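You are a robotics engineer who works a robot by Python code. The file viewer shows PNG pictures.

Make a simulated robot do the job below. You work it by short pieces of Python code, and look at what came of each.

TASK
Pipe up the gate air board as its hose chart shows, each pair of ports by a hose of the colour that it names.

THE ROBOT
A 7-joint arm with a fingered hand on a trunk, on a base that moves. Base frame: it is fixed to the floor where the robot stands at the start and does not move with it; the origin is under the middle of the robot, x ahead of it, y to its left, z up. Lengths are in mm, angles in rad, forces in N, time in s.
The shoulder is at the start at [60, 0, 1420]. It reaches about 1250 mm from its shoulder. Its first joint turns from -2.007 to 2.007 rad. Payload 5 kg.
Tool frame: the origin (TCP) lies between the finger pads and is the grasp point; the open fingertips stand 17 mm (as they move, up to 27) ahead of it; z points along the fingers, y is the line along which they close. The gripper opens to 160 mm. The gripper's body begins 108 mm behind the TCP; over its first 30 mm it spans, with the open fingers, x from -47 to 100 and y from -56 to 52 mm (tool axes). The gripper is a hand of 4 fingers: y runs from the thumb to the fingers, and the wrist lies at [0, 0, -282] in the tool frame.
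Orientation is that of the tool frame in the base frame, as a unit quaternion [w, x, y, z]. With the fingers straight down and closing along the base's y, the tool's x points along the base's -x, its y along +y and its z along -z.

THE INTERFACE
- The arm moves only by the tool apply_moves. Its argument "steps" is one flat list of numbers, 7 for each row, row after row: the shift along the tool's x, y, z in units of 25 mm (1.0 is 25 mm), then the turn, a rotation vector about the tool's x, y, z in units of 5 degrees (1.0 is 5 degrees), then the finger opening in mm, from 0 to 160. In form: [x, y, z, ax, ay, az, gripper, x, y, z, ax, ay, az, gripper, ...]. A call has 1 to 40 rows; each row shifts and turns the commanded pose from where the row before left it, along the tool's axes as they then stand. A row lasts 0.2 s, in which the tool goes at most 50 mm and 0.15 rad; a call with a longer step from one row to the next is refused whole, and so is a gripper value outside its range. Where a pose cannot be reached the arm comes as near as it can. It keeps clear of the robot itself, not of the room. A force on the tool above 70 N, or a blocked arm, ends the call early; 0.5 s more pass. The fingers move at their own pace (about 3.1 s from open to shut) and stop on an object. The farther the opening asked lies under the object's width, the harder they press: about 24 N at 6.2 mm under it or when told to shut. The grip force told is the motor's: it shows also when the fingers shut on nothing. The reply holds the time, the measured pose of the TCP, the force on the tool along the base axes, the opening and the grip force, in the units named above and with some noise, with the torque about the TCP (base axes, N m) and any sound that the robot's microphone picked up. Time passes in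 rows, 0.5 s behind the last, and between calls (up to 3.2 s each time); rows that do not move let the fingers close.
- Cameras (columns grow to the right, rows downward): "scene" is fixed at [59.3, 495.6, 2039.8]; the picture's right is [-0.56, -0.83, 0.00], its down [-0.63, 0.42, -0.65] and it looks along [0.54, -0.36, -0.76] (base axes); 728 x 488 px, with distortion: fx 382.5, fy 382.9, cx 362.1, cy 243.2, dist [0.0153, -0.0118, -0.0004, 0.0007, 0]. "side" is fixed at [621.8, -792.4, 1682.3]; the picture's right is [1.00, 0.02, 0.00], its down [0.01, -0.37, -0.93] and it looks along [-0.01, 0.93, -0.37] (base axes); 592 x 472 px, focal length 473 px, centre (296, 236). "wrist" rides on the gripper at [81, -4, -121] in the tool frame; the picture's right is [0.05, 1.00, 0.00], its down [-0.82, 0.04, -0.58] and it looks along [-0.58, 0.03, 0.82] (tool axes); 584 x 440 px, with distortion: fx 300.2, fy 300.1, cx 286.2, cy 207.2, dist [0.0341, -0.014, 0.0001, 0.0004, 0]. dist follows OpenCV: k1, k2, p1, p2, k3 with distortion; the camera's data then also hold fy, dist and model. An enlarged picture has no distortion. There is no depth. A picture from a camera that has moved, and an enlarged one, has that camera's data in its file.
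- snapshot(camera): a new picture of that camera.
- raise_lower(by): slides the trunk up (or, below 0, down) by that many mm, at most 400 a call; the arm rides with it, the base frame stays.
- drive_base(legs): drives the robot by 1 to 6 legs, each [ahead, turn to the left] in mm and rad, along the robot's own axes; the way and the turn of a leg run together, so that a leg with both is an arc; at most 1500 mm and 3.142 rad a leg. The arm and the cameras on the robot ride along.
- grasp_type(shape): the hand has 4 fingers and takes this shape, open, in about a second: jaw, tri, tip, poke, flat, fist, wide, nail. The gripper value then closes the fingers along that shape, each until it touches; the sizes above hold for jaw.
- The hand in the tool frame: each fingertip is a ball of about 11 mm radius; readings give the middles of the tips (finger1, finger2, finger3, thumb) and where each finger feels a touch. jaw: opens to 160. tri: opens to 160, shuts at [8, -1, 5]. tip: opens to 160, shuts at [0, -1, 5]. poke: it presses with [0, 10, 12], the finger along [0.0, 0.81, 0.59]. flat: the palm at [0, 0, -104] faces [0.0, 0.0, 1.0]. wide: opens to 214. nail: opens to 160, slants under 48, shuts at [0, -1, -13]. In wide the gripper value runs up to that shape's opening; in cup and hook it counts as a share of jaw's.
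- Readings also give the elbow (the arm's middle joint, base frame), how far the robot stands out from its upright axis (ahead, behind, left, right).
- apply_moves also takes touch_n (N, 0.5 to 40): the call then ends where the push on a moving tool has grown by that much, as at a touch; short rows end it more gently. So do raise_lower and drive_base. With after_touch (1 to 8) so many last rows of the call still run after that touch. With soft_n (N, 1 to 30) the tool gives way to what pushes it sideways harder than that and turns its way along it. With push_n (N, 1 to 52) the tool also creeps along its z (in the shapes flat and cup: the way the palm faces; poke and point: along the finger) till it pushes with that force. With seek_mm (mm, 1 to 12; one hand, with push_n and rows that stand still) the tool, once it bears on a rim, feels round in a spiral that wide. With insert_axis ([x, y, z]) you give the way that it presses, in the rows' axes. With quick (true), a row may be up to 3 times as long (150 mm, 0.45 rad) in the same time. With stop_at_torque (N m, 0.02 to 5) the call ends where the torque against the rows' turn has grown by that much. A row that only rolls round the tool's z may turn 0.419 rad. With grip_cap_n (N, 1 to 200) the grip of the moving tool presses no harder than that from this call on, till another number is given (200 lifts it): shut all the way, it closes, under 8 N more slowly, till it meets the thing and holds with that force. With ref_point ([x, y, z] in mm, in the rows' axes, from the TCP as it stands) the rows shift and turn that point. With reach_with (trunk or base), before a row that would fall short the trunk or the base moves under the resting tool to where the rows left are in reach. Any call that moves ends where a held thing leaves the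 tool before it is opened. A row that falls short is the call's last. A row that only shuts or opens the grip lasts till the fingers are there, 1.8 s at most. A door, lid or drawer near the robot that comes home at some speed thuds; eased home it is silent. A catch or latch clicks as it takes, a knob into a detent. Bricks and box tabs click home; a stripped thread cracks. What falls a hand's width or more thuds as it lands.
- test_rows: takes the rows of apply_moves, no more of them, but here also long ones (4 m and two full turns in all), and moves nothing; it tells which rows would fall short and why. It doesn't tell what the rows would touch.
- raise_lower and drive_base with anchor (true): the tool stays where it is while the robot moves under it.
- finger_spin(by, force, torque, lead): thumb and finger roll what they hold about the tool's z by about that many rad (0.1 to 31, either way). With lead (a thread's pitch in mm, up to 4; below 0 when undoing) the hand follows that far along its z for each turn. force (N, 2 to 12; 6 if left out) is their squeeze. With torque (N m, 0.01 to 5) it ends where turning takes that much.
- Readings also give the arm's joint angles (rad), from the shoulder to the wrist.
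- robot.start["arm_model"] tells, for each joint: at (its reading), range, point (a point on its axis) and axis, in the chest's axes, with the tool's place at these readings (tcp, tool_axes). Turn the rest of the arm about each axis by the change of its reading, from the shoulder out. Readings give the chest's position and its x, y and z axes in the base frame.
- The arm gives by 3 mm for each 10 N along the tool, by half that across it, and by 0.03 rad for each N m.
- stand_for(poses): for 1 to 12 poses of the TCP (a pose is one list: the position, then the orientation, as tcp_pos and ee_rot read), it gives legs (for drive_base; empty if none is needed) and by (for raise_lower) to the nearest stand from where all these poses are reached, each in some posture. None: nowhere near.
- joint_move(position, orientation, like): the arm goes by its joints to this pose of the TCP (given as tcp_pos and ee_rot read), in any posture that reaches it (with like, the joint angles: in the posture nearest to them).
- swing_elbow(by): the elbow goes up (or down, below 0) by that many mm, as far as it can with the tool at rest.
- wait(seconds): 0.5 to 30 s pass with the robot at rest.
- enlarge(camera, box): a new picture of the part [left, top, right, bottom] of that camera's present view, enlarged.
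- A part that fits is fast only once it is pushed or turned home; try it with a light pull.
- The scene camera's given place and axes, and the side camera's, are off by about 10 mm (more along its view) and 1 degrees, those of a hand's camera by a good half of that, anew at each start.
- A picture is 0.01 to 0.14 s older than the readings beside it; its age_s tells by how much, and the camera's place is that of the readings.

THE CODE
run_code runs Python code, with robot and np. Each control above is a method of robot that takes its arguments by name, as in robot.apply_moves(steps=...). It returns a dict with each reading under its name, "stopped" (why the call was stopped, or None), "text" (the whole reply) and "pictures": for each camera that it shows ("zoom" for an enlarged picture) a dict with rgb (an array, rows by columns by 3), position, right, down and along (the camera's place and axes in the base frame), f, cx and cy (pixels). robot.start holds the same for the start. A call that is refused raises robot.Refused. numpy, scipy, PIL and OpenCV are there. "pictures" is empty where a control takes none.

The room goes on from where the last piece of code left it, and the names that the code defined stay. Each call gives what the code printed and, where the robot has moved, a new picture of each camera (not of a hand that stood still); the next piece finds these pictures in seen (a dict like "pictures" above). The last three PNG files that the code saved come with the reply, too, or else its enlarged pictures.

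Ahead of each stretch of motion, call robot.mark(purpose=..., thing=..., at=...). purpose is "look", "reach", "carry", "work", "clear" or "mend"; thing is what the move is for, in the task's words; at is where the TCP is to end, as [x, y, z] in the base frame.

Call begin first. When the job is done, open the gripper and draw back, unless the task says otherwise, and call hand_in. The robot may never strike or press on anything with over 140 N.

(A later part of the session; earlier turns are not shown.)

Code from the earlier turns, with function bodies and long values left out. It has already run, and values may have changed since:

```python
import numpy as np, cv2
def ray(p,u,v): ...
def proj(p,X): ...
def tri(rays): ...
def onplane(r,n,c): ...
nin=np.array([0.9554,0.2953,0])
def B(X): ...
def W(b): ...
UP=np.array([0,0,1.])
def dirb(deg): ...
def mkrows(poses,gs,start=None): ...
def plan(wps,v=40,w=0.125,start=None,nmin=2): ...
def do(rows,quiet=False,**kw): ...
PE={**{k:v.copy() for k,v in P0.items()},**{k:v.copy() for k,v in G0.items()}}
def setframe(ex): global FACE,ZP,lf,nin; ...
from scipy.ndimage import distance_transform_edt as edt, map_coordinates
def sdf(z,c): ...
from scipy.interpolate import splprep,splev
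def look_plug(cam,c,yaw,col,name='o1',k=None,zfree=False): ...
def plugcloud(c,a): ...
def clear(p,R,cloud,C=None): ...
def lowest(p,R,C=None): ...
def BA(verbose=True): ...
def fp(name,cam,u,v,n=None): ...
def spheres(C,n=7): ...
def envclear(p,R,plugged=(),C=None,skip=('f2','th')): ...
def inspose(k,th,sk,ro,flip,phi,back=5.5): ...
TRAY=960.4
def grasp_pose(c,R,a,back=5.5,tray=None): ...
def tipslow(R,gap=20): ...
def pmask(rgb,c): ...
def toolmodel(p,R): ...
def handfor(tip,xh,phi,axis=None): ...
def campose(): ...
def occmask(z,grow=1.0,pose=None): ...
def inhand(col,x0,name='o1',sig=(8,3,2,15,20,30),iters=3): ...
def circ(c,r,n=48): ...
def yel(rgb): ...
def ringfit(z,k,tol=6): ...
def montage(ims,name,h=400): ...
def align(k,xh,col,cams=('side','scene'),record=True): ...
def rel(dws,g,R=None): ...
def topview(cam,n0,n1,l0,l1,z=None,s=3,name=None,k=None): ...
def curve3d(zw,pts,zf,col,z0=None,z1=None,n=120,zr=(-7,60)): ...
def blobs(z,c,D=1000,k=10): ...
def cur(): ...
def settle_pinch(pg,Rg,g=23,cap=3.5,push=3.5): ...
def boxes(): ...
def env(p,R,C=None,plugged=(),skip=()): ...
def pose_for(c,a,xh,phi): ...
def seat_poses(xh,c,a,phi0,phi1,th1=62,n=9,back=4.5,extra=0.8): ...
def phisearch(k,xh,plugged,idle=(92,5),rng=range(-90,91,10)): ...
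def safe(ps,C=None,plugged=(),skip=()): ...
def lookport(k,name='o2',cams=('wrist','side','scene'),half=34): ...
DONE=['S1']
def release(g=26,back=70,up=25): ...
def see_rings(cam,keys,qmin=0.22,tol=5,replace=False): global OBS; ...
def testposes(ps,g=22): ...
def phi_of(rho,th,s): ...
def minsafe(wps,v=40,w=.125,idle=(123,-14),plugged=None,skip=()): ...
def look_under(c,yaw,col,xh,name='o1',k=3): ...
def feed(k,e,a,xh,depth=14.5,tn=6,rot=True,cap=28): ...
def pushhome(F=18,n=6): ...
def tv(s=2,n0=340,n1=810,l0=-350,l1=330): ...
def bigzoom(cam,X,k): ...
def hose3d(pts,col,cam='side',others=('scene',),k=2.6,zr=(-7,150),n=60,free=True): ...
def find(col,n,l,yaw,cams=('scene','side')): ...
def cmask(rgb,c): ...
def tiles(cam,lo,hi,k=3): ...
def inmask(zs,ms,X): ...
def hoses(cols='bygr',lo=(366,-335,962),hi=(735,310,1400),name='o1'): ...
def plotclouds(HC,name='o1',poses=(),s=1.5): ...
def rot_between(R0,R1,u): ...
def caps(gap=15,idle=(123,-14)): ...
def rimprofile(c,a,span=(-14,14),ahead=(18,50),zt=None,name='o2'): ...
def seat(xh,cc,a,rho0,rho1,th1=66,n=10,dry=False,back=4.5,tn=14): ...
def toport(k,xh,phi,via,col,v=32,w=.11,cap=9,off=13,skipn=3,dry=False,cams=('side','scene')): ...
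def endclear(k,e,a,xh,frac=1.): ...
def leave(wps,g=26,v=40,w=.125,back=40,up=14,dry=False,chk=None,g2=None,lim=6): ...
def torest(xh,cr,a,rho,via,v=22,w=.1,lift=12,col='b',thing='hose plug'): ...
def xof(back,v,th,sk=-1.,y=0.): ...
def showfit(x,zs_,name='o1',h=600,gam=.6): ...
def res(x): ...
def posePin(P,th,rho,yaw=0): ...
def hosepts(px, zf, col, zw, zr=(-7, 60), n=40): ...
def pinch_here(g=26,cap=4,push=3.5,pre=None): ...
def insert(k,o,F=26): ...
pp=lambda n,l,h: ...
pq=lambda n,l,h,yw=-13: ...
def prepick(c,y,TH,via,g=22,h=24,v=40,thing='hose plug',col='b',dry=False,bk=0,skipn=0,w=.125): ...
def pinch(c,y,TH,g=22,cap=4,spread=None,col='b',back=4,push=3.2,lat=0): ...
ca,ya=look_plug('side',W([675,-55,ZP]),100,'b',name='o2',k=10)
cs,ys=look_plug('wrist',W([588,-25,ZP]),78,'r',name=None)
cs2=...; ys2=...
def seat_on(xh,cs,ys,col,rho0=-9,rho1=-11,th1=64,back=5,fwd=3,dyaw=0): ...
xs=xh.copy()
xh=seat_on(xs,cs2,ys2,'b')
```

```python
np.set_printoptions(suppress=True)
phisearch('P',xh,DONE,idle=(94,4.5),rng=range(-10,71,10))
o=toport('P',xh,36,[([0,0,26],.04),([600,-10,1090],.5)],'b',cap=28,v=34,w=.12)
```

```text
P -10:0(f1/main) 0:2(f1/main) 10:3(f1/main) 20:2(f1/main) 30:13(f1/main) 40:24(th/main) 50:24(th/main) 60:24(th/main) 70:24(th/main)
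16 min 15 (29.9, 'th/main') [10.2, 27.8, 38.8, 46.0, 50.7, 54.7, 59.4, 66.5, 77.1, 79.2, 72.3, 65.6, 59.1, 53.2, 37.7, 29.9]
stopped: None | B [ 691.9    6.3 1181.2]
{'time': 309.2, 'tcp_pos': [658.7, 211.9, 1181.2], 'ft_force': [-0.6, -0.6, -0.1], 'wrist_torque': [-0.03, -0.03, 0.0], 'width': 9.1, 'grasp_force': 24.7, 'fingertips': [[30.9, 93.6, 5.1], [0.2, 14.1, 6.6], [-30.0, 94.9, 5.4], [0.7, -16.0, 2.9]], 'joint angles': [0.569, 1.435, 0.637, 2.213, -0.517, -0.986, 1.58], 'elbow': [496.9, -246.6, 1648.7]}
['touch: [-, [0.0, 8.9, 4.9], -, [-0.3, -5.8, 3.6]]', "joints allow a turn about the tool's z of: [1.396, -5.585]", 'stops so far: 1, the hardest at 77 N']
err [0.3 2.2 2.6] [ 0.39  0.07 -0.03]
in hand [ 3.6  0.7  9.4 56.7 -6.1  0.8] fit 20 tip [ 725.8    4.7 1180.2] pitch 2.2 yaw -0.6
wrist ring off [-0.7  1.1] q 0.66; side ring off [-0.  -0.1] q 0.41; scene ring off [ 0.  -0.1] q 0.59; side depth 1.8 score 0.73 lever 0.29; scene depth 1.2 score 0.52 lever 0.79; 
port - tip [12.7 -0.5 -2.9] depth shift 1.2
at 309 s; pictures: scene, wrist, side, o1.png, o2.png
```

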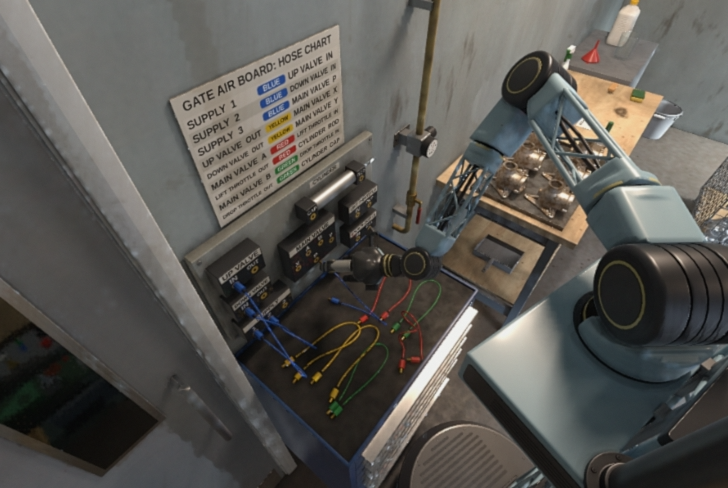

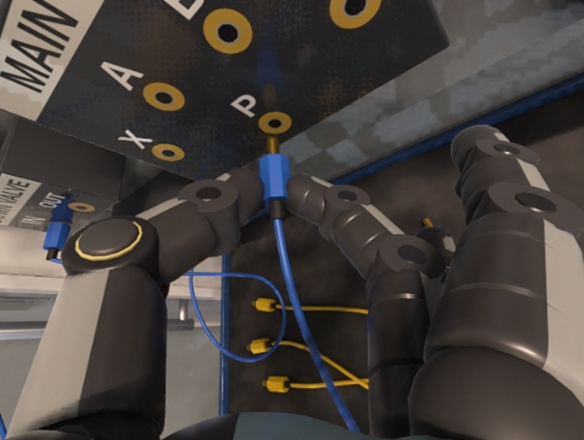

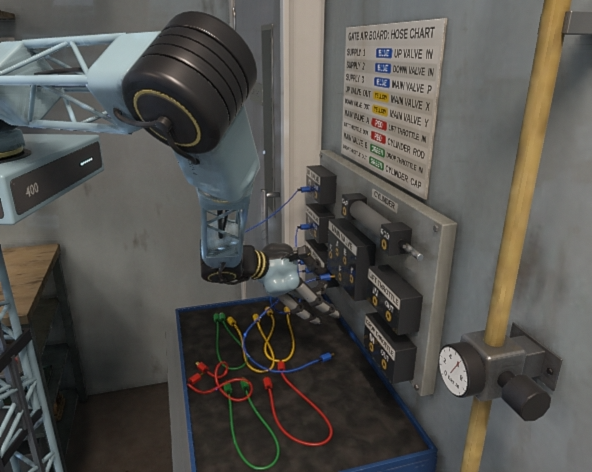

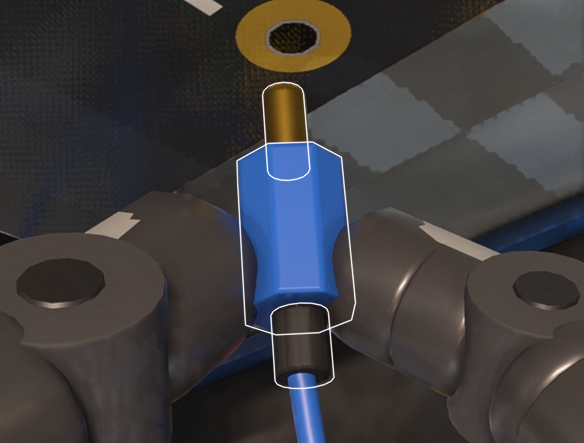

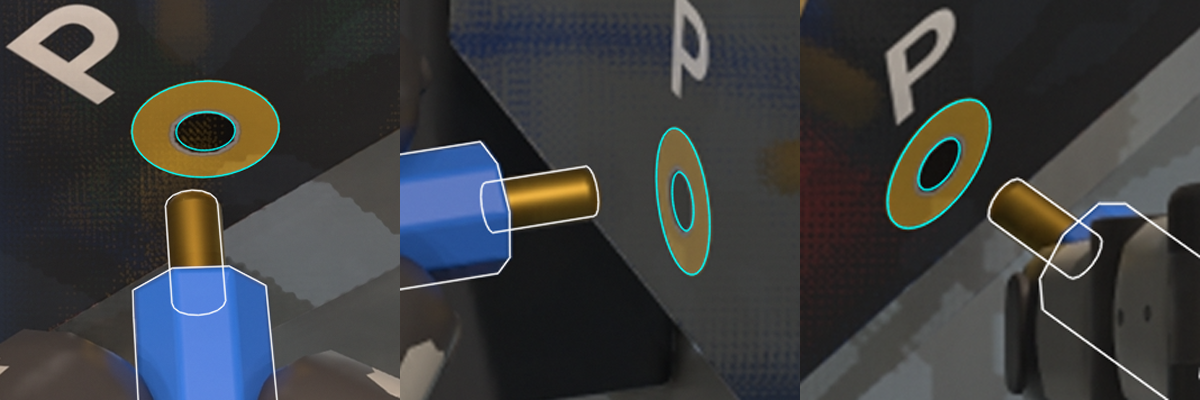

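```python
r=insert('P',o)
z=bigzoom('scene',W([660,-40,1000]),4.5);z2=bigzoom('side',W([660,-40,1000]),4.5);montage([z['rgb'],z2['rgb']],'o1',h=600)
```

```text
{'f2': (8.8, 'main'), 'th': (4.5, 'main'), 'f1': (22.0, 'main'), 'f3': (67.7, 'main'), 'cam': (68.4, 'main'), 'palm': (87.2, 'main')}
stopped: stopped in row 11: the force on the tool changed by as much as was asked; the commanded pose now lies on the row's line, as far along as the tool got | B [ 712.5    6.3 1179.8]
{'time': 312.0, 'tcp_pos': [678.4, 218.0, 1179.8], 'ft_force': [-1.0, 1.1, 1.1], 'wrist_torque': [0.01, -0.02, 0.05], 'width': 9.1, 'grasp_force': 24.1, 'fingertips': [[30.9, 93.6, 5.1], [0.2, 14.1, 6.6], [-30.0, 94.9, 5.4], [0.7, -16.0, 2.9]], 'joint angles': [0.552, 1.414, 0.656, 2.171, -0.475, -0.911, 1.599], 'elbow': [499.1, -238.3, 1657.5]}
['touch: [-, [-0.1, 9.3, 4.7], -, [-0.5, -6.1, 4.4]]', "joints allow a turn about the tool's z of: [1.396, -5.585]", 'stops so far: 1, the hardest at 77 N', "stopped in row 11: the force on the tool changed by as much as was asked; the commanded pose now lies on the row's line, as far along as the tool got"]
stem in by 9.4
stopped: None | B [ 719.6    6.  1180.6]
{'time': 313.5, 'tcp_pos': [685.2, 219.8, 1180.6], 'ft_force': [-22.9, -8.3, 3.7], 'wrist_torque': [-0.02, 0.04, 0.01], 'width': 9.8, 'grasp_force': 23.9, 'fingertips': [[30.9, 93.6, 5.1], [0.3, 15.0, 5.1], [-30.0, 94.9, 5.4], [0.3, -15.5, 3.1]], 'joint angles': [0.546, 1.408, 0.665, 2.152, -0.464, -0.88, 1.607], 'elbow': [500.7, -237.3, 1660.5]}
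['mean force: [-13.1, -4.12, 1.61]', 'touch: [-, [0.4, 10.3, 5.1], -, [0.7, -6.1, 4.0]]', "joints allow a turn about the tool's z of: [1.396, -5.585]", 'heard: snap', 'stops so far: 1, the hardest at 77 N']
['S1', 'S2', 'DI', 'UI', 'P']
at 314 s; pictures: scene, wrist, side, o2.png, o1.png
```

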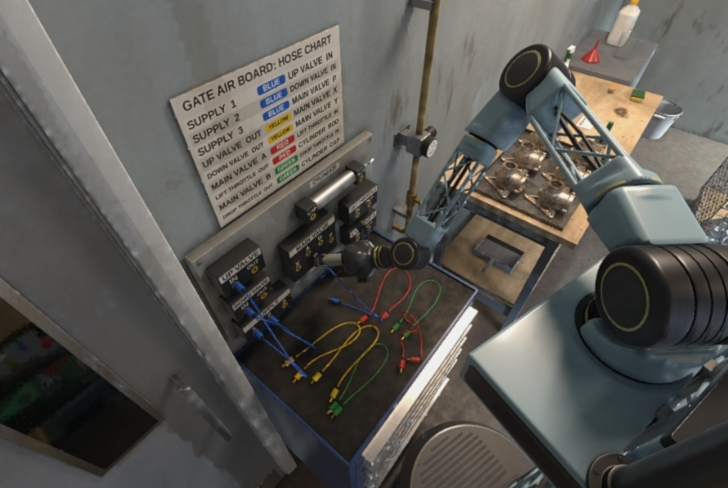

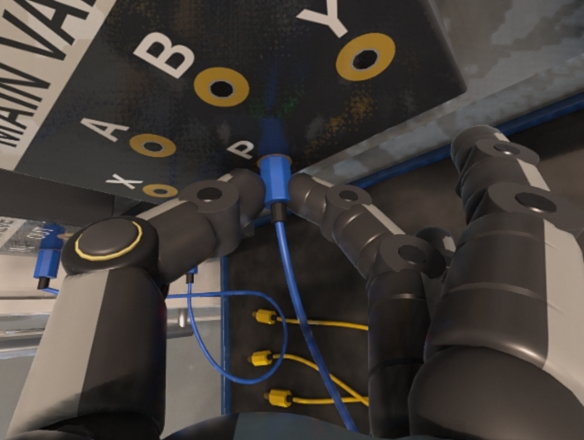

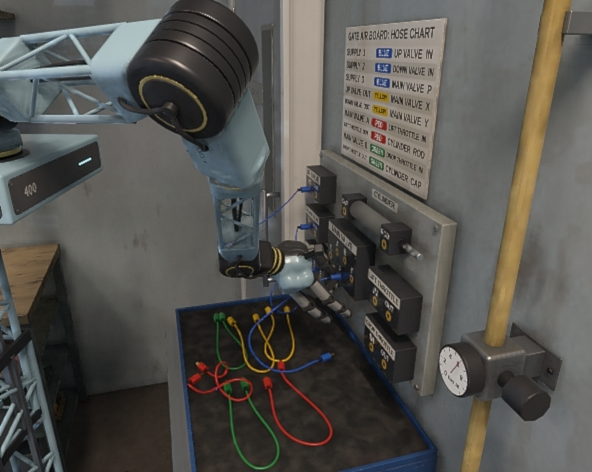

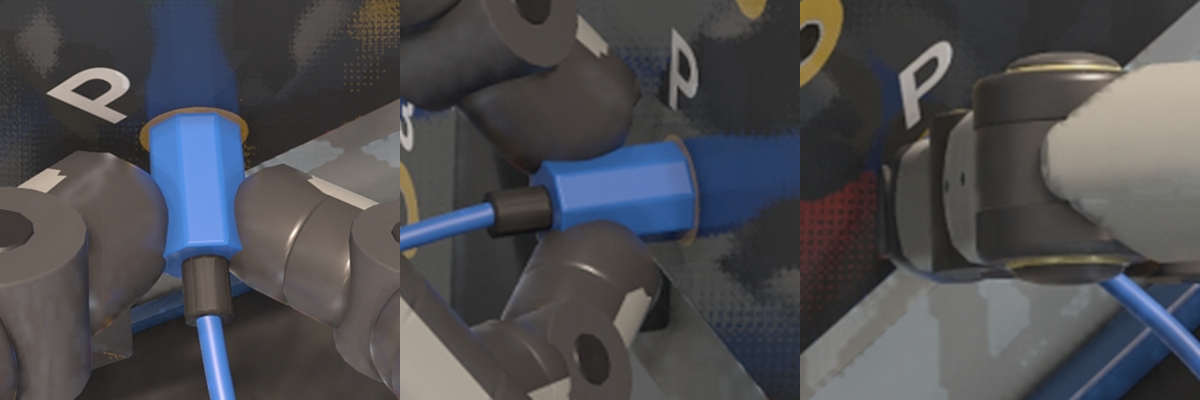

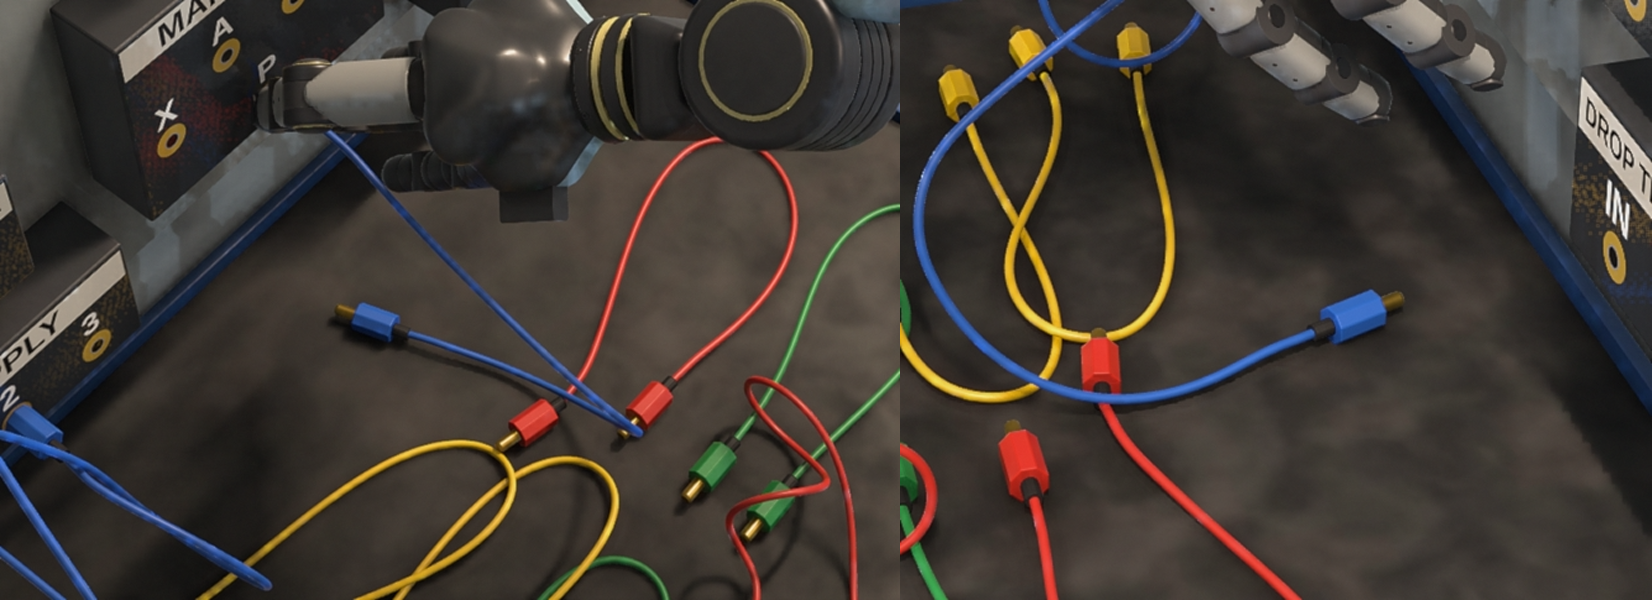

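```python
zs=bigzoom('side',W([660,-40,1000]),4.5);zc=bigzoom('scene',W([660,-40,1000]),4.5)
ss=zs['rgb'].shape[0]/600;sc=zc['rgb'].shape[0]/600;w1=int(zc['rgb'].shape[1]/sc)
c0,res_=tri([ray(zc,372*sc,322*sc),ray(zs,(1353-w1)*ss,315*ss)]);print(B(c0),res_)
c,y=find('b',B(c0)[0],B(c0)[1],28)
px=[(1312,333),(1260,360),(1200,387),(1120,400),(1040,385),(970,335),(928,270),(920,200),(945,135),(1000,80),(1060,35),(1110,3)]
X2,C2=curve3d(zs,[((u-w1)*ss,v*ss) for u,v in px],[zc],'b',n=48,zr=(-7,220))
for x,c_ in list(zip(X2,C2))[::3]: print((B(x)-[0,0,TRAY]).round(0),round(c_,1))
ims=[]
for z in (zc,zs):
    im=z['rgb'].copy()
    for u in proj(z,X2): cv2.circle(im,(int(u[0]),int(u[1])),1,(255,255,255),-1)
    ims.append(im)
montage(ims,'o1',h=520)
```

```text
[703.1270288  -15.84750784 967.61573757] [0.7233881800944298, 0.7233881800945057]
scene plug [701.7 -17.5  16.5] moved [-1.4 -1.6] fit 78
side plug [701.6 -18.2  16.2] moved [-1.5 -2.3] fit 26
[681. -24.   8.] -1.5
[658. -33.   6.] -2.5
[634. -40.   5.] -2.6
[611. -46.   6.] -2.1
[589. -48.   9.] -2.1
[566. -51.  20.] -2.7
[547. -46.  29.] -4.0
[532. -33.  38.] 8.6
[525.   2.  35.] 15.0
[524.  42.  31.] 15.0
[531.  86.  27.] 15.0
[545. 130.  23.] 15.0
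[566. 170.  20.] 15.0
[591. 202.  16.] 15.0
[620. 230.  13.] 15.0
[649. 257.  10.] 15.0
at 314 s; pictures: o1.png
```

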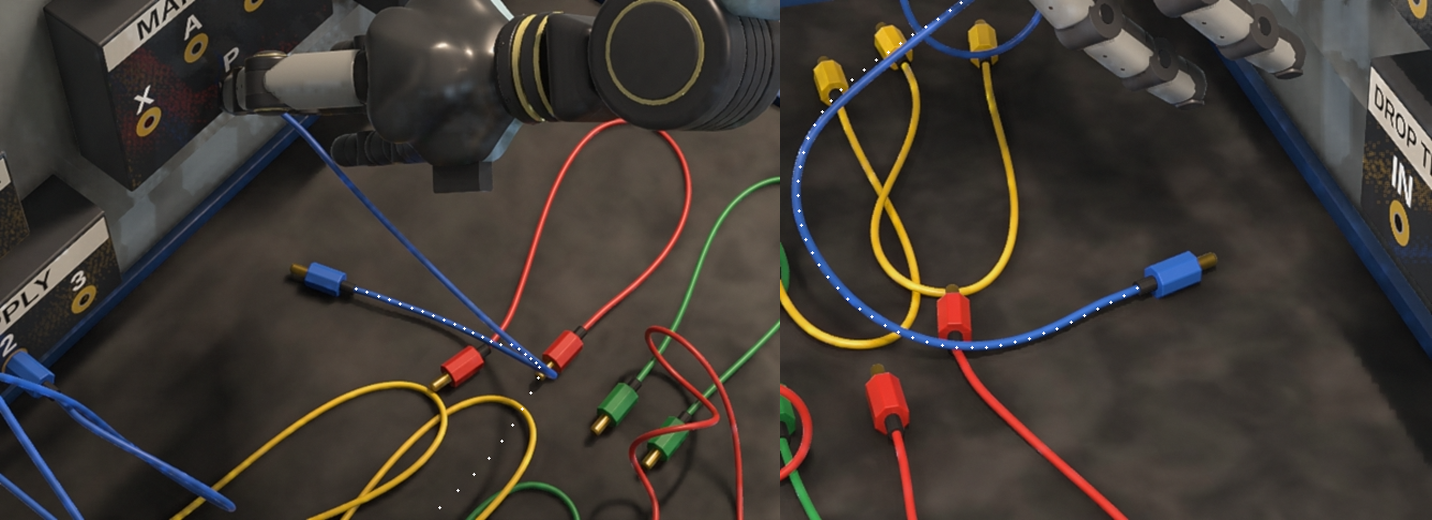

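```python
def trace(z0,px,zf,col,zr=(-7,260),n=60,T=.03,name='o1',start0=True):
    tck,_=splprep(np.array(px,float).T,s=6,k=min(3,len(px)-1));D=np.array(splev(np.linspace(0,1,n),tck)).T
    DT=[sdf(z,col) for z in zf];zs_=np.arange(ZP+zr[0],ZP+zr[1],.75);XX=[];CC=[]
    for q in D:
        o,d=ray(z0,*q);X=o+np.outer((zs_-o[2])/d[2],d);XX.append(X)
        CC.append(sum(np.clip(map_coordinates(D_,(proj(z,X)-.5).T[::-1],order=1,cval=99),-4,6) for z,D_ in zip(zf,DT)))
    TT=(zs_[:,None]-zs_[None])**2*T;acc=CC[0]+((zs_-ZP)**2 if start0 else 0);bk=[]
    for c_ in CC[1:]:
        m=acc[None]+TT;bk.append(m.argmin(1));acc=m.min(1)+c_
    i=acc.argmin();path=[i]
    for b in bk[::-1]: i=b[i];path.append(i)
    path=path[::-1];X=np.array([XX[j][i] for j,i in enumerate(path)]);ims=[]
    for z in [z0]+zf:
        im=z['rgb'].copy()
        for u in proj(z,X): cv2.circle(im,(int(u[0]),int(u[1])),1,(255,255,255),-1)
        ims.append(im)
    montage(ims,name,h=500);return X
X2=trace(zs,[((u-w1)*ss,v*ss) for u,v in px],[zc],'b',n=70)
print(np.array([B(x)-[0,0,TRAY] for x in X2[::5]]).round(0))
X2=np.vstack([X2,np.linspace(X2[-1],PE['P']-nin*40,10)])
pv=lambda n,l,h,yw,th=56,rho=-6: posePin(W([n,l,TRAY+h]),th,rho,yw)
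Pp=B(c-dirb(y)*3);pe,Re=pv(Pp[0],Pp[1],34,31);p0,R0=cur()
wps=[(W([630,-100,1190]),rot_between(R0,Re,.4)),(W([625,-150,1070]),rot_between(R0,Re,.9)),pv(668,-85,42,31),(pe,Re)]
leave(wps,g=26,g2=3,chk=X2,dry=True);print(clear(*pv(Pp[0],Pp[1],22,31),X2[12:],caps(gap=3)),env(*pv(Pp[0],Pp[1],22,31),caps(gap=3),DONE))
```

```text
[[681. -24.   8.]
 [654. -34.   6.]
 [628. -42.   5.]
 [599. -58.  16.]
 [575. -55.  18.]
 [553. -48.  26.]
 [534. -41.  40.]
 [520. -32.  58.]
 [513. -22.  78.]
 [515. -12.  99.]
 [524.  -3. 118.]
 [541.   2. 134.]
 [565.  17. 138.]
 [588.  27. 145.]]
rows 18 min clear 12 (19.9, 'th/tray') [54.0, 68.4, 72.5, 68.6, 62.5, 55.2, 46.5, 36.6, 26.6, 28.1, 21.8, 20.0, 19.9, 19.9]
hose [19.7, 14.3, 24.5, 42.6, 65.8, 87.7, 101.1, 112.7, 106.5, 103.6, 92.4, 56.5, 30.5, 14.7, 18.8, 24.6, 24.6]
{'f2': 69.7, 'th': 50.0, 'f1': 94.9, 'f3': 54.1, 'cam': 41.4, 'palm': 31.7} {'f2': (12.6, 'tray'), 'th': (9.1, 'tray'), 'f1': (20.0, 'plate'), 'f3': (11.0, 'tray'), 'cam': (31.1, 'P'), 'palm': (42.5, 'tray')}
at 314 s; pictures: scene, wrist, side, o1.png
```

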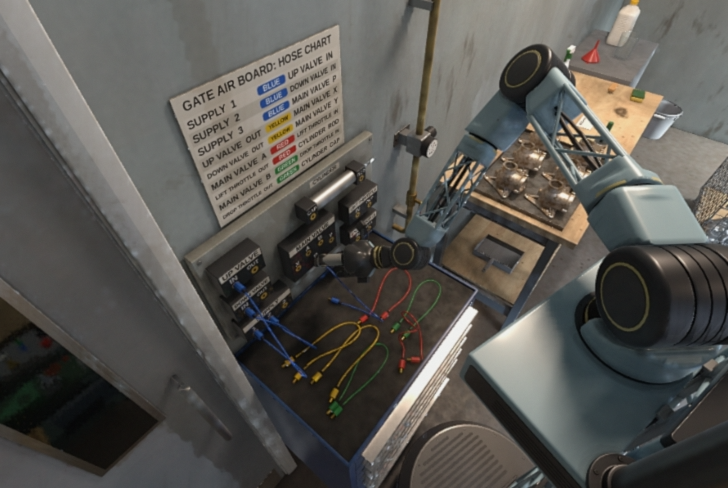

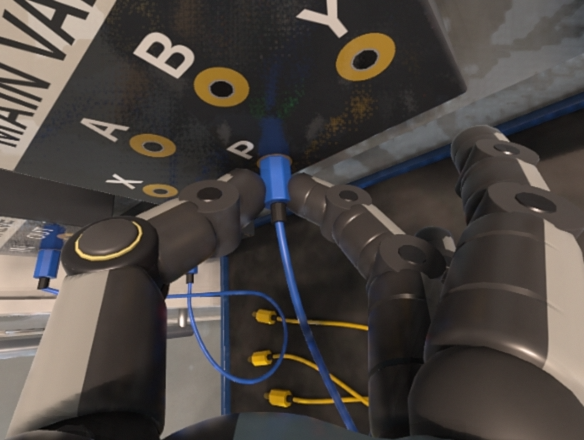

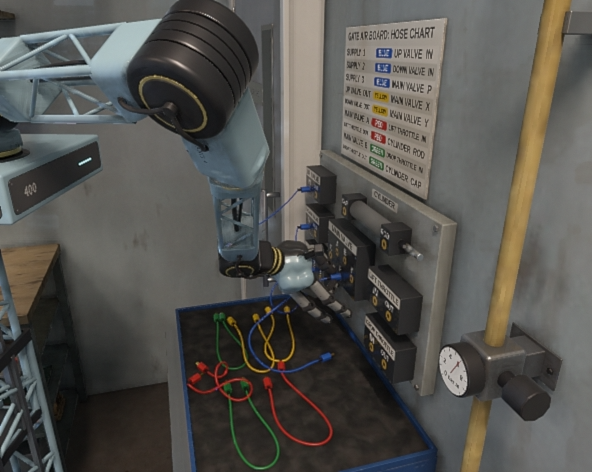

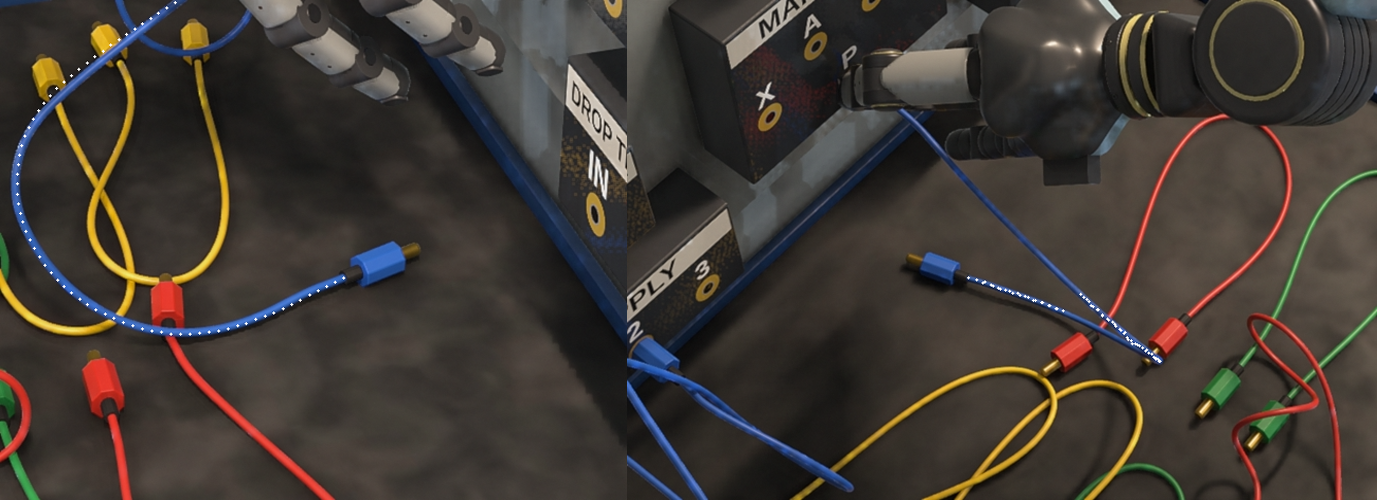

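```python
r=leave(wps,g=26,g2=4,chk=X2)
if r: c,y=look_plug('wrist',c,y,'b')
```

```text
rows 18 min clear 12 (19.9, 'th/tray') [54.0, 68.4, 72.5, 68.6, 62.5, 55.2, 46.5, 36.6, 26.6, 28.1, 21.8, 20.0, 19.9, 19.9]
hose [19.7, 14.3, 24.5, 42.6, 65.8, 87.7, 101.1, 112.7, 106.5, 103.6, 92.4, 56.5, 30.5, 14.7, 18.8, 24.6, 24.6]
stopped: None | B [695.2 -20.4 996.9]
{'time': 317.5, 'tcp_pos': [669.8, 187.4, 996.9], 'ft_force': [0.0, -0.2, -0.5], 'wrist_torque': [-0.01, 0.01, -0.03], 'width': 3.8, 'grasp_force': 0.1, 'fingertips': [[30.0, 124.9, -15.1], [0.4, 11.9, 6.1], [-30.7, 125.0, -15.0], [-0.1, -15.2, 4.3]], 'joint angles': [0.335, 1.539, 0.344, 1.895, -0.716, -0.895, 0.899], 'elbow': [536.6, -150.8, 1576.7]}
["joints allow a turn about the tool's z of: [1.396, -4.014]", 'stops so far: 1, the hardest at 77 N']
err [ 0.1 -0.2 -0.3]
wrist plug [701.3 -21.3  16.2] moved [-0.5 -3.8] fit 14
at 318 s; pictures: scene, wrist, side, o1.png
```

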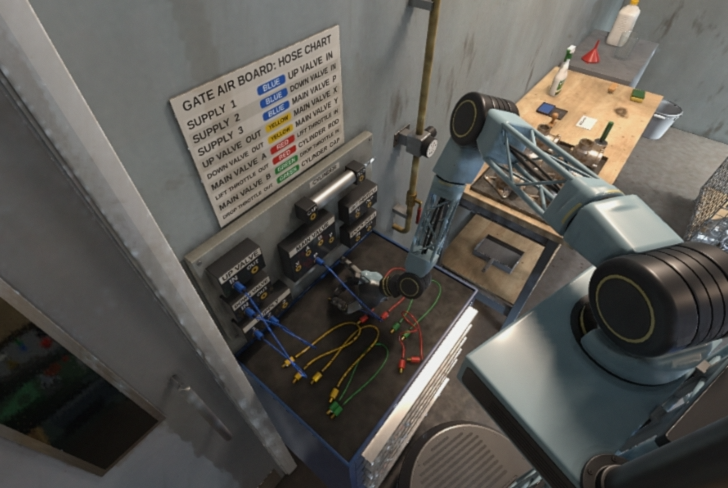

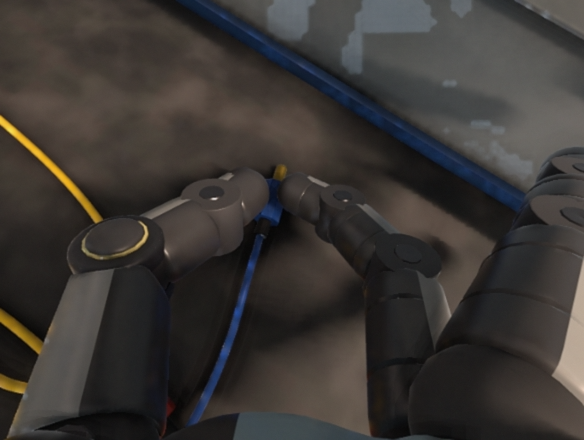

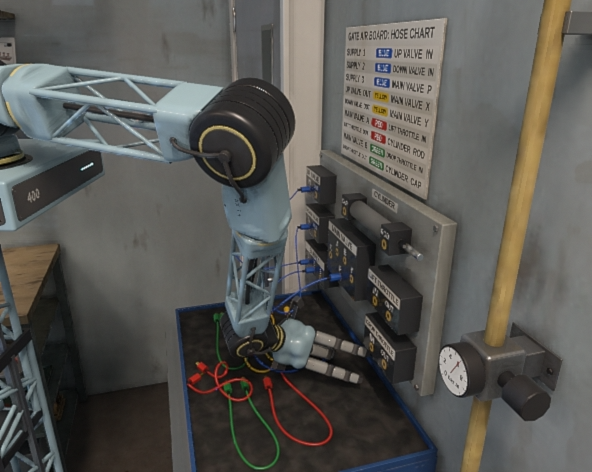

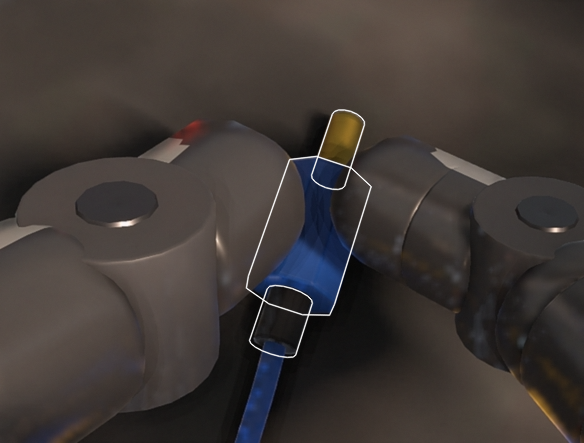

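```python
def slide(c,y,yw0,to,yw1,th=56,rho=-6,h=20.2,v=12,via=None,thing='hose plug',back=2):
    P0=B(c-dirb(y)*back);f=lambda n,l,hh,yw: posePin(W([n,l,TRAY+hh]),th,rho,yw)
    p0,R0=cur();ps=plan([f(P0[0],P0[1],h+4,yw0),f(P0[0],P0[1],h,yw0)],v=5,start=(p0,R0))
    ps+=plan([f(a_,b_,h,c_) for a_,b_,c_ in (via or [])]+[f(to[0],to[1],h,yw1)],v=v,w=.07,start=ps[-1]);ps+=[ps[-1]]
    sf=safe(ps,caps(gap=4),DONE);i=int(np.argmin([x[0] for x in sf]));print(len(ps),i,sf[i])
    rows=mkrows(ps,[4]*len(ps),start=(p0,R0));t=robot.test_rows(steps=rows)['text']
    if not t.startswith('every') or sf[i][0]<3: print('not moved',t[:300]);return None
    robot.mark(purpose='work',thing=thing+': slide it to where it can be gripped',at=[float(x) for x in ps[-1][0]])
    return do(rows)
r=slide(c,y,27,(640,-135),45,thing='blue hose plug')
z=bigzoom('scene',W([620,-80,1000]),4);z2=bigzoom('side',W([620,-80,1000]),4);montage([z['rgb'],z2['rgb']],'o2',h=600)
c,y=look_plug('wrist',W([642,-133,ZP]),38,'b')
```

```text
18 3 (7.2, 'th/tray')
stopped: None | B [ 636.4 -134.3  987. ]
{'time': 321.5, 'tcp_pos': [647.5, 61.1, 987.0], 'ft_force': [0.1, 0.8, 0.5], 'wrist_torque': [0.01, 0.01, 0.04], 'width': 3.8, 'grasp_force': 0.1, 'fingertips': [[30.0, 124.9, -15.1], [0.4, 11.9, 6.1], [-30.7, 125.0, -15.0], [-0.1, -15.2, 4.3]], 'joint angles': [0.499, 1.501, 0.202, 1.792, -1.342, -0.803, 1.216], 'elbow': [501.9, -234.4, 1595.4]}
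["joints allow a turn about the tool's z of: [1.745, -4.887]", 'stops so far: 1, the hardest at 77 N']
wrist plug [ 652.1 -140.1  -40.6] moved [10.1 -7.1] fit 21
at 322 s; pictures: scene, wrist, side, o2.png, o1.png
```

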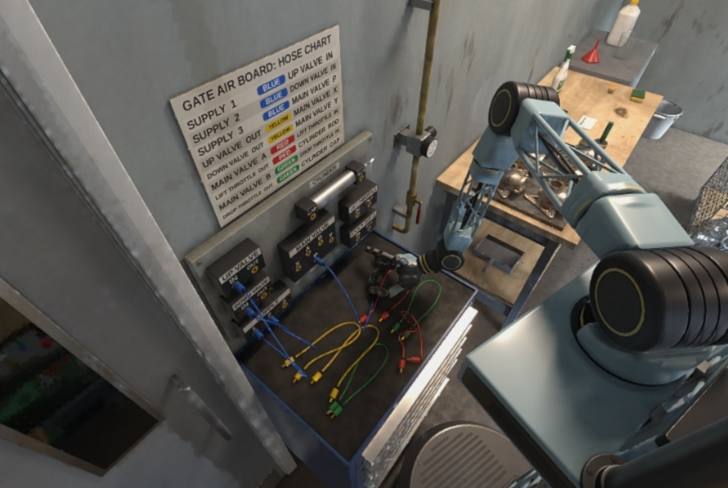

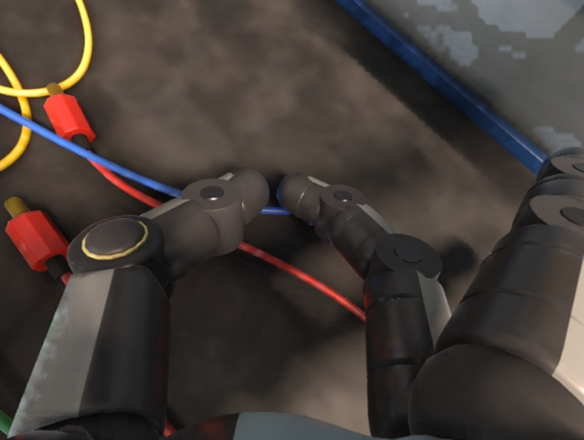

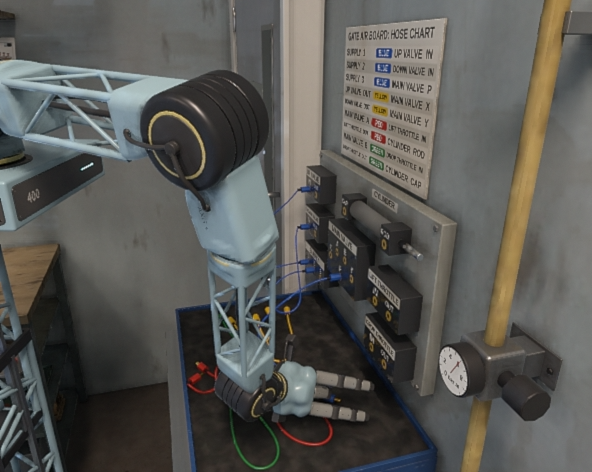

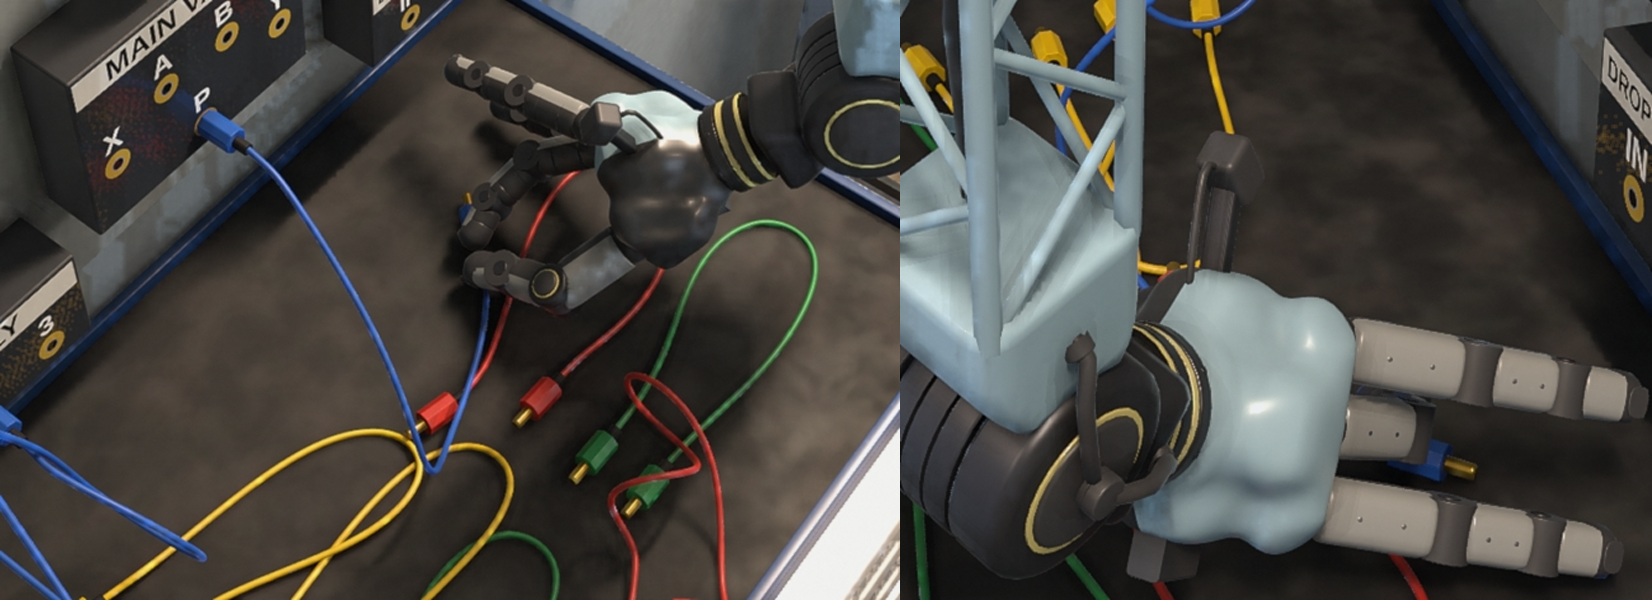

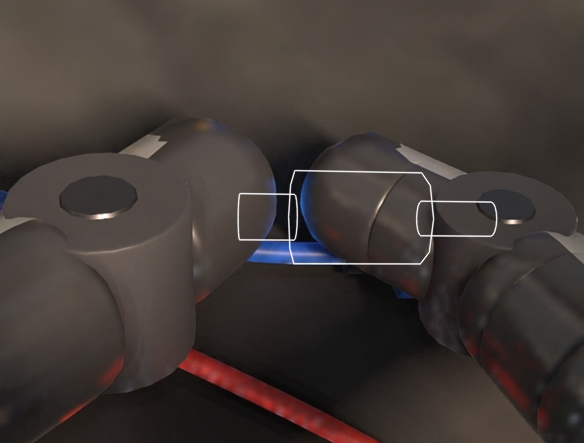

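```python
zs=bigzoom('side',W([620,-80,1000]),4);ss=zs['rgb'].shape[0]/600
tip=onplane(ray(zs,(1475-900)*ss,470*ss),[0,0,1],ZP);fr=onplane(ray(zs,(1445-900)*ss,462*ss),[0,0,1],ZP);d=B(tip-fr);y=np.degrees(np.arctan2(d[1],d[0]));c=tip-dirb(y)*25.7;print(B(c),y)
TH=16
o=prepick(c,y,TH,[([-2,0,22],0.),([640,-150,1025],.5)],thing='blue hose (plug for SUPPLY 3)',skipn=2,bk=6)
```

```text
[ 660.37400186 -157.37624943  968.27233203] -37.637475520893595
path 15 14 (26.6, 'f2/tray') at grasp {'f2': (6.6, 'tray'), 'th': (7.9, 'tray'), 'f1': (29.3, 'tray'), 'f3': (12.7, 'tray'), 'cam': (24.2, 'drop'), 'palm': (59.3, 'drop')}
stopped: None | B [ 650.6 -150.6 1001.8]
{'time': 325.8, 'tcp_pos': [665.9, 49.8, 1001.8], 'ft_force': [0.4, -0.8, 0.4], 'wrist_torque': [0.0, 0.02, -0.02], 'width': 22.1, 'grasp_force': 0.1, 'fingertips': [[30.0, 124.9, -15.1], [-0.6, 22.3, 6.1], [-30.7, 125.0, -15.0], [0.2, -24.2, 4.1]], 'joint angles': [-0.04, 1.229, 0.101, 1.901, 0.634, -0.314, 1.351], 'elbow': [545.3, 24.3, 1730.8]}
["joints allow a turn about the tool's z of: [2.793, -5.236]", 'stops so far: 1, the hardest at 77 N']
err [-0.7 -0.1 -1.6] [-0.36  0.04  0.29]
wrist plug [ 661.4 -156.5  -41.8] moved [1.1 0.9] fit 14
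at 326 s; pictures: scene, wrist, side, o1.png
```

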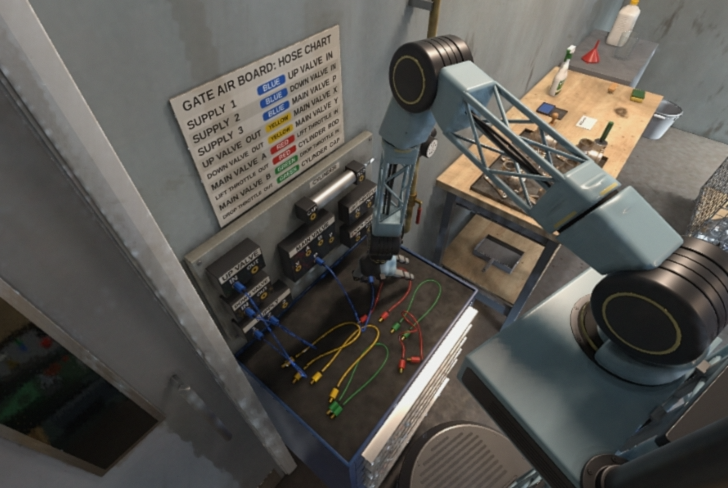

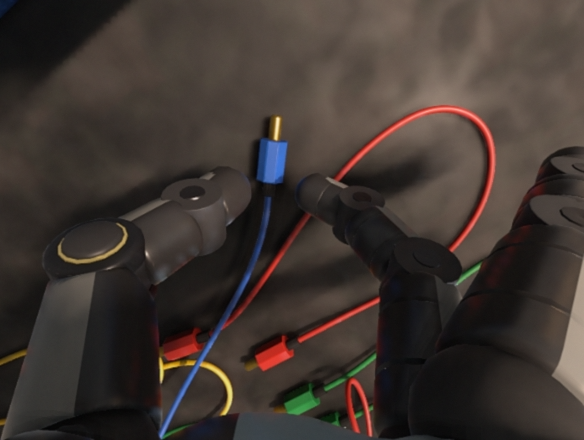

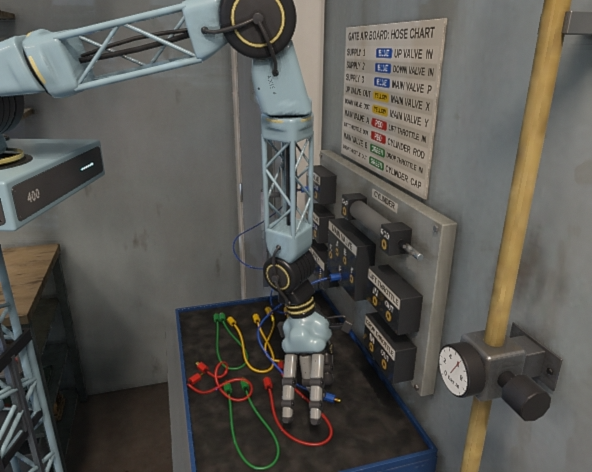

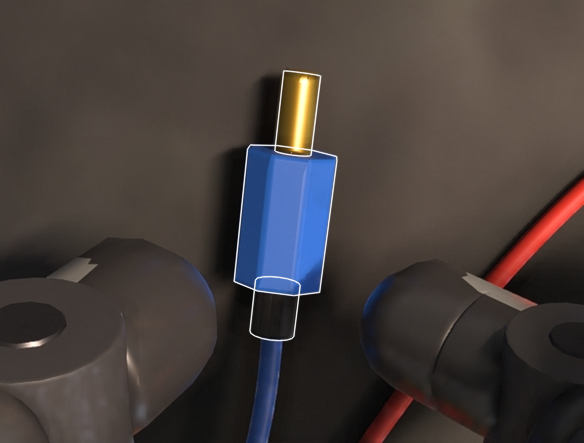

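```python
print(o, TH, DONE)
from PIL import Image
for c in ['scene','side','wrist']:
    r=robot.snapshot(camera=c)
    Image.fromarray(r['pictures'][c]['rgb']).save(f'/tmp/s_{c}.png')
```

```text
sv (p, name)
zoom (cam, box, name)
ray (p, u, v)
proj (p, X)
tri (rays)
onplane (r, n, c)
refine (name, u, v, R=14)
B (X)
W (b)
hp (name, u, v, z)
fp (name, cam, u, v, n=None)
plen (name, pts, z=953)
q2R (q)
R2q (R)
rv (ax, deg)
dirb (deg)
handR (a, th)
cur ()
mkrows (poses, gs, start=None)
plan (wps, v=40, w=0.125, start=None, nmin=2)
tcp_b ()
vedge (a, b)
least_squares (fun, x0, jac='2-point', bounds=(-inf, inf), method='trf', ftol=1e-08, xtol=1e-08, gtol=1e-08, x_scale=None, loss='linear', f_scale=1.0, diff_step=None, tr_solver=None, tr_options=None, jac_sparsity=None, max_nfev=None, verbose=0, args=(), kwargs=None, callback=None, workers=None)
fk (q, ch=array([   0.4,    0.7, 1419.5]))
ik (p, R, qi, wm=0.02, ch=array([   0.4,    0.7, 1419.5]))
show (r, keys=('time', 'tcp_pos', 'ft_force', 'wrist_torque', 'width', 'grasp_force', 'fingertips', 'joint angles', 'elbow'))
do (rows, quiet=False, **kw)
go (wps, g=None, v=40, w=0.125, test=True, quiet=False, gfrom=0, still=1, **kw)
nominal (cam)
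zoomat (cam, X, p=None, k=6, name=None)
ringfind (z, uv, rmax)
camonly (z)
see_ports (cam, Pest, corr=<function <lambda> at 0x7fe7e0076020>, keys=None, tol=20)
cmask (rgb, c)
blob (z, uv, c, D, tol=22)
corr (cam, z, c=None)
BA (verbose=True)
setframe (ex)
edt (input, sampling=None, return_distances=True, return_indices=False, distances=None, indices=None)
map_coordinates (input, coordinates, output=None, order=3, mode='constant', cval=0.0, prefilter=True)
sdf (z, c)
splprep (x, w=None, u=None, ub=None, ue=None, k=3, task=0, s=None, t=None, full_output=0, nest=None, per=0, quiet=1)
splev (x, tck, der=0, ext=0)
minimize (fun, x0, args=(), method=None, jac=None, hess=None, hessp=None, bounds=None, constraints=(), tol=None, callback=None, options=None)
plugpts (c, a, roll=0, dim=None, up=None)
render (z, c, a, roll=0, dim=None, roi=None, up=None)
pmask (rgb, c)
fitplug (zs, col, model, x0, step, occ=None, iters=2, prior=None, up=None)
draw (z, c, a, ro=0, dim=None, im=None, up=None, colr=(255, 255, 255))
md (x)
addplugs (cam, keys, yaw={}, show_=False)
graspR (a, th=38, sk=6, ro=5, flip=True)
totool (z, uv, xpl)
occmask (z, grow=1.0, pose=None)
look_plug (cam, c, yaw, col, name='o1', k=None, zfree=False)
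grasp_pose (c, R, a, back=5.5, tray=None)
segd (P, A, Bb)
caps (gap=15, idle=(123, -14))
plugcloud (c, a)
clear (p, R, cloud, C=None)
lowest (p, R, C=None)
boxes ()
spheres (C, n=7)
envclear (p, R, plugged=(), C=None, skip=('f2', 'th'))
inspose (k, th, sk, ro, flip, phi, back=5.5)
res (x)
tipslow (R, gap=20)
toolmodel (p, R)
inhand (col, x0, name='o1', sig=(8, 3, 2, 15, 20, 30), iters=3)
handfor (tip, xh, phi, axis=None)
phisearch (k, xh, plugged, idle=(92, 5), rng=range(-90, 91, 10))
pp (n, l, h)
campose ()
circ (c, r, n=48)
yel (rgb)
ringfit (z, k, tol=6)
montage (ims, name, h=400)
align (k, xh, col, cams=('side', 'scene'), record=True)
rel (dws, g, R=None)
topview (cam, n0, n1, l0, l1, z=None, s=3, name=None, k=None)
curve3d (zw, pts, zf, col, z0=None, z1=None, n=120, zr=(-7, 60))
blobs (z, c, D=1000, k=10)
settle_pinch (pg, Rg, g=23, cap=3.5, push=3.5)
env (p, R, C=None, plugged=(), skip=())
pose_for (c, a, xh, phi)
seat_poses (xh, c, a, phi0, phi1, th1=62, n=9, back=4.5, extra=0.8)
safe (ps, C=None, plugged=(), skip=())
lookport (k, name='o2', cams=('wrist', 'side', 'scene'), half=34)
release (g=26, back=70, up=25)
see_rings (cam, keys, qmin=0.22, tol=5, replace=False)
testposes (ps, g=22)
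phi_of (rho, th, s)
minsafe (wps, v=40, w=0.125, idle=(123, -14), plugged=None, skip=())
look_under (c, yaw, col, xh, name='o1', k=3)
feed (k, e, a, xh, depth=14.5, tn=6, rot=True, cap=28)
pushhome (F=18, n=6)
tv (s=2, n0=340, n1=810, l0=-350, l1=330)
bigzoom (cam, X, k)
hose3d (pts, col, cam='side', others=('scene',), k=2.6, zr=(-7, 150), n=60, free=True)
leave (wps, g=26, v=40, w=0.125, back=40, up=14, dry=False, chk=None, g2=None, lim=6)
find (col, n, l, yaw, cams=('scene', 'side'))
prepick (c, y, TH, via, g=22, h=24, v=40, thing='hose plug', col='b', dry=False, bk=0, skipn=0, w=0.125)
tiles (cam, lo, hi, k=3)
inmask (zs, ms, X)
hoses (cols='bygr', lo=(366, -335, 962), hi=(735, 310, 1400), name='o1')
plotclouds (HC, name='o1', poses=(), s=1.5)
rot_between (R0, R1, u)
_caps_old (gap=15, idle=(123, -14))
rimprofile (c, a, span=(-14, 14), ahead=(18, 50), zt=None, name='o2')
seat (xh, cc, a, rho0, rho1, th1=66, n=10, dry=False, back=4.5, tn=14)
toport (k, xh, phi, via, col, v=32, w=0.11, cap=9, off=13, skipn=3, dry=False, cams=('side', 'scene'))
endclear (k, e, a, xh, frac=1.0)
torest (xh, cr, a, rho, via, v=22, w=0.1, lift=12, col='b', thing='hose plug')
xof (back, v, th, sk=-1.0, y=0.0)
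showfit (x, zs_, name='o1', h=600, gam=0.6)
posePin (P, th, rho, yaw=0)
hosepts (px, zf, col, zw, zr=(-7, 60), n=40)
pinch_here (g=26, cap=4, push=3.5, pre=None)
insert (k, o, F=26)
pq (n, l, h, yw=-13)
seat_on (xh, cs, ys, col, rho0=-9, rho1=-11, th1=64, back=5, fwd=3, dyaw=0)
trace (z0, px, zf, col, zr=(-7, 260), n=60, T=0.03, name='o1', start0=True)
pv (n, l, h, yw, th=56, rho=-6)
slide (c, y, yw0, to, yw1, th=56, rho=-6, h=20.2, v=12, via=None, thing='hose plug', back=2)
(array([678.04690466,  47.41742878, 968.27233203]), np.float64(-41.79835901163183)) 16 ['S1', 'S2', 'DI', 'UI', 'P']
at 326 s; pictures: s_scene.png, s_side.png, s_wrist.png
```

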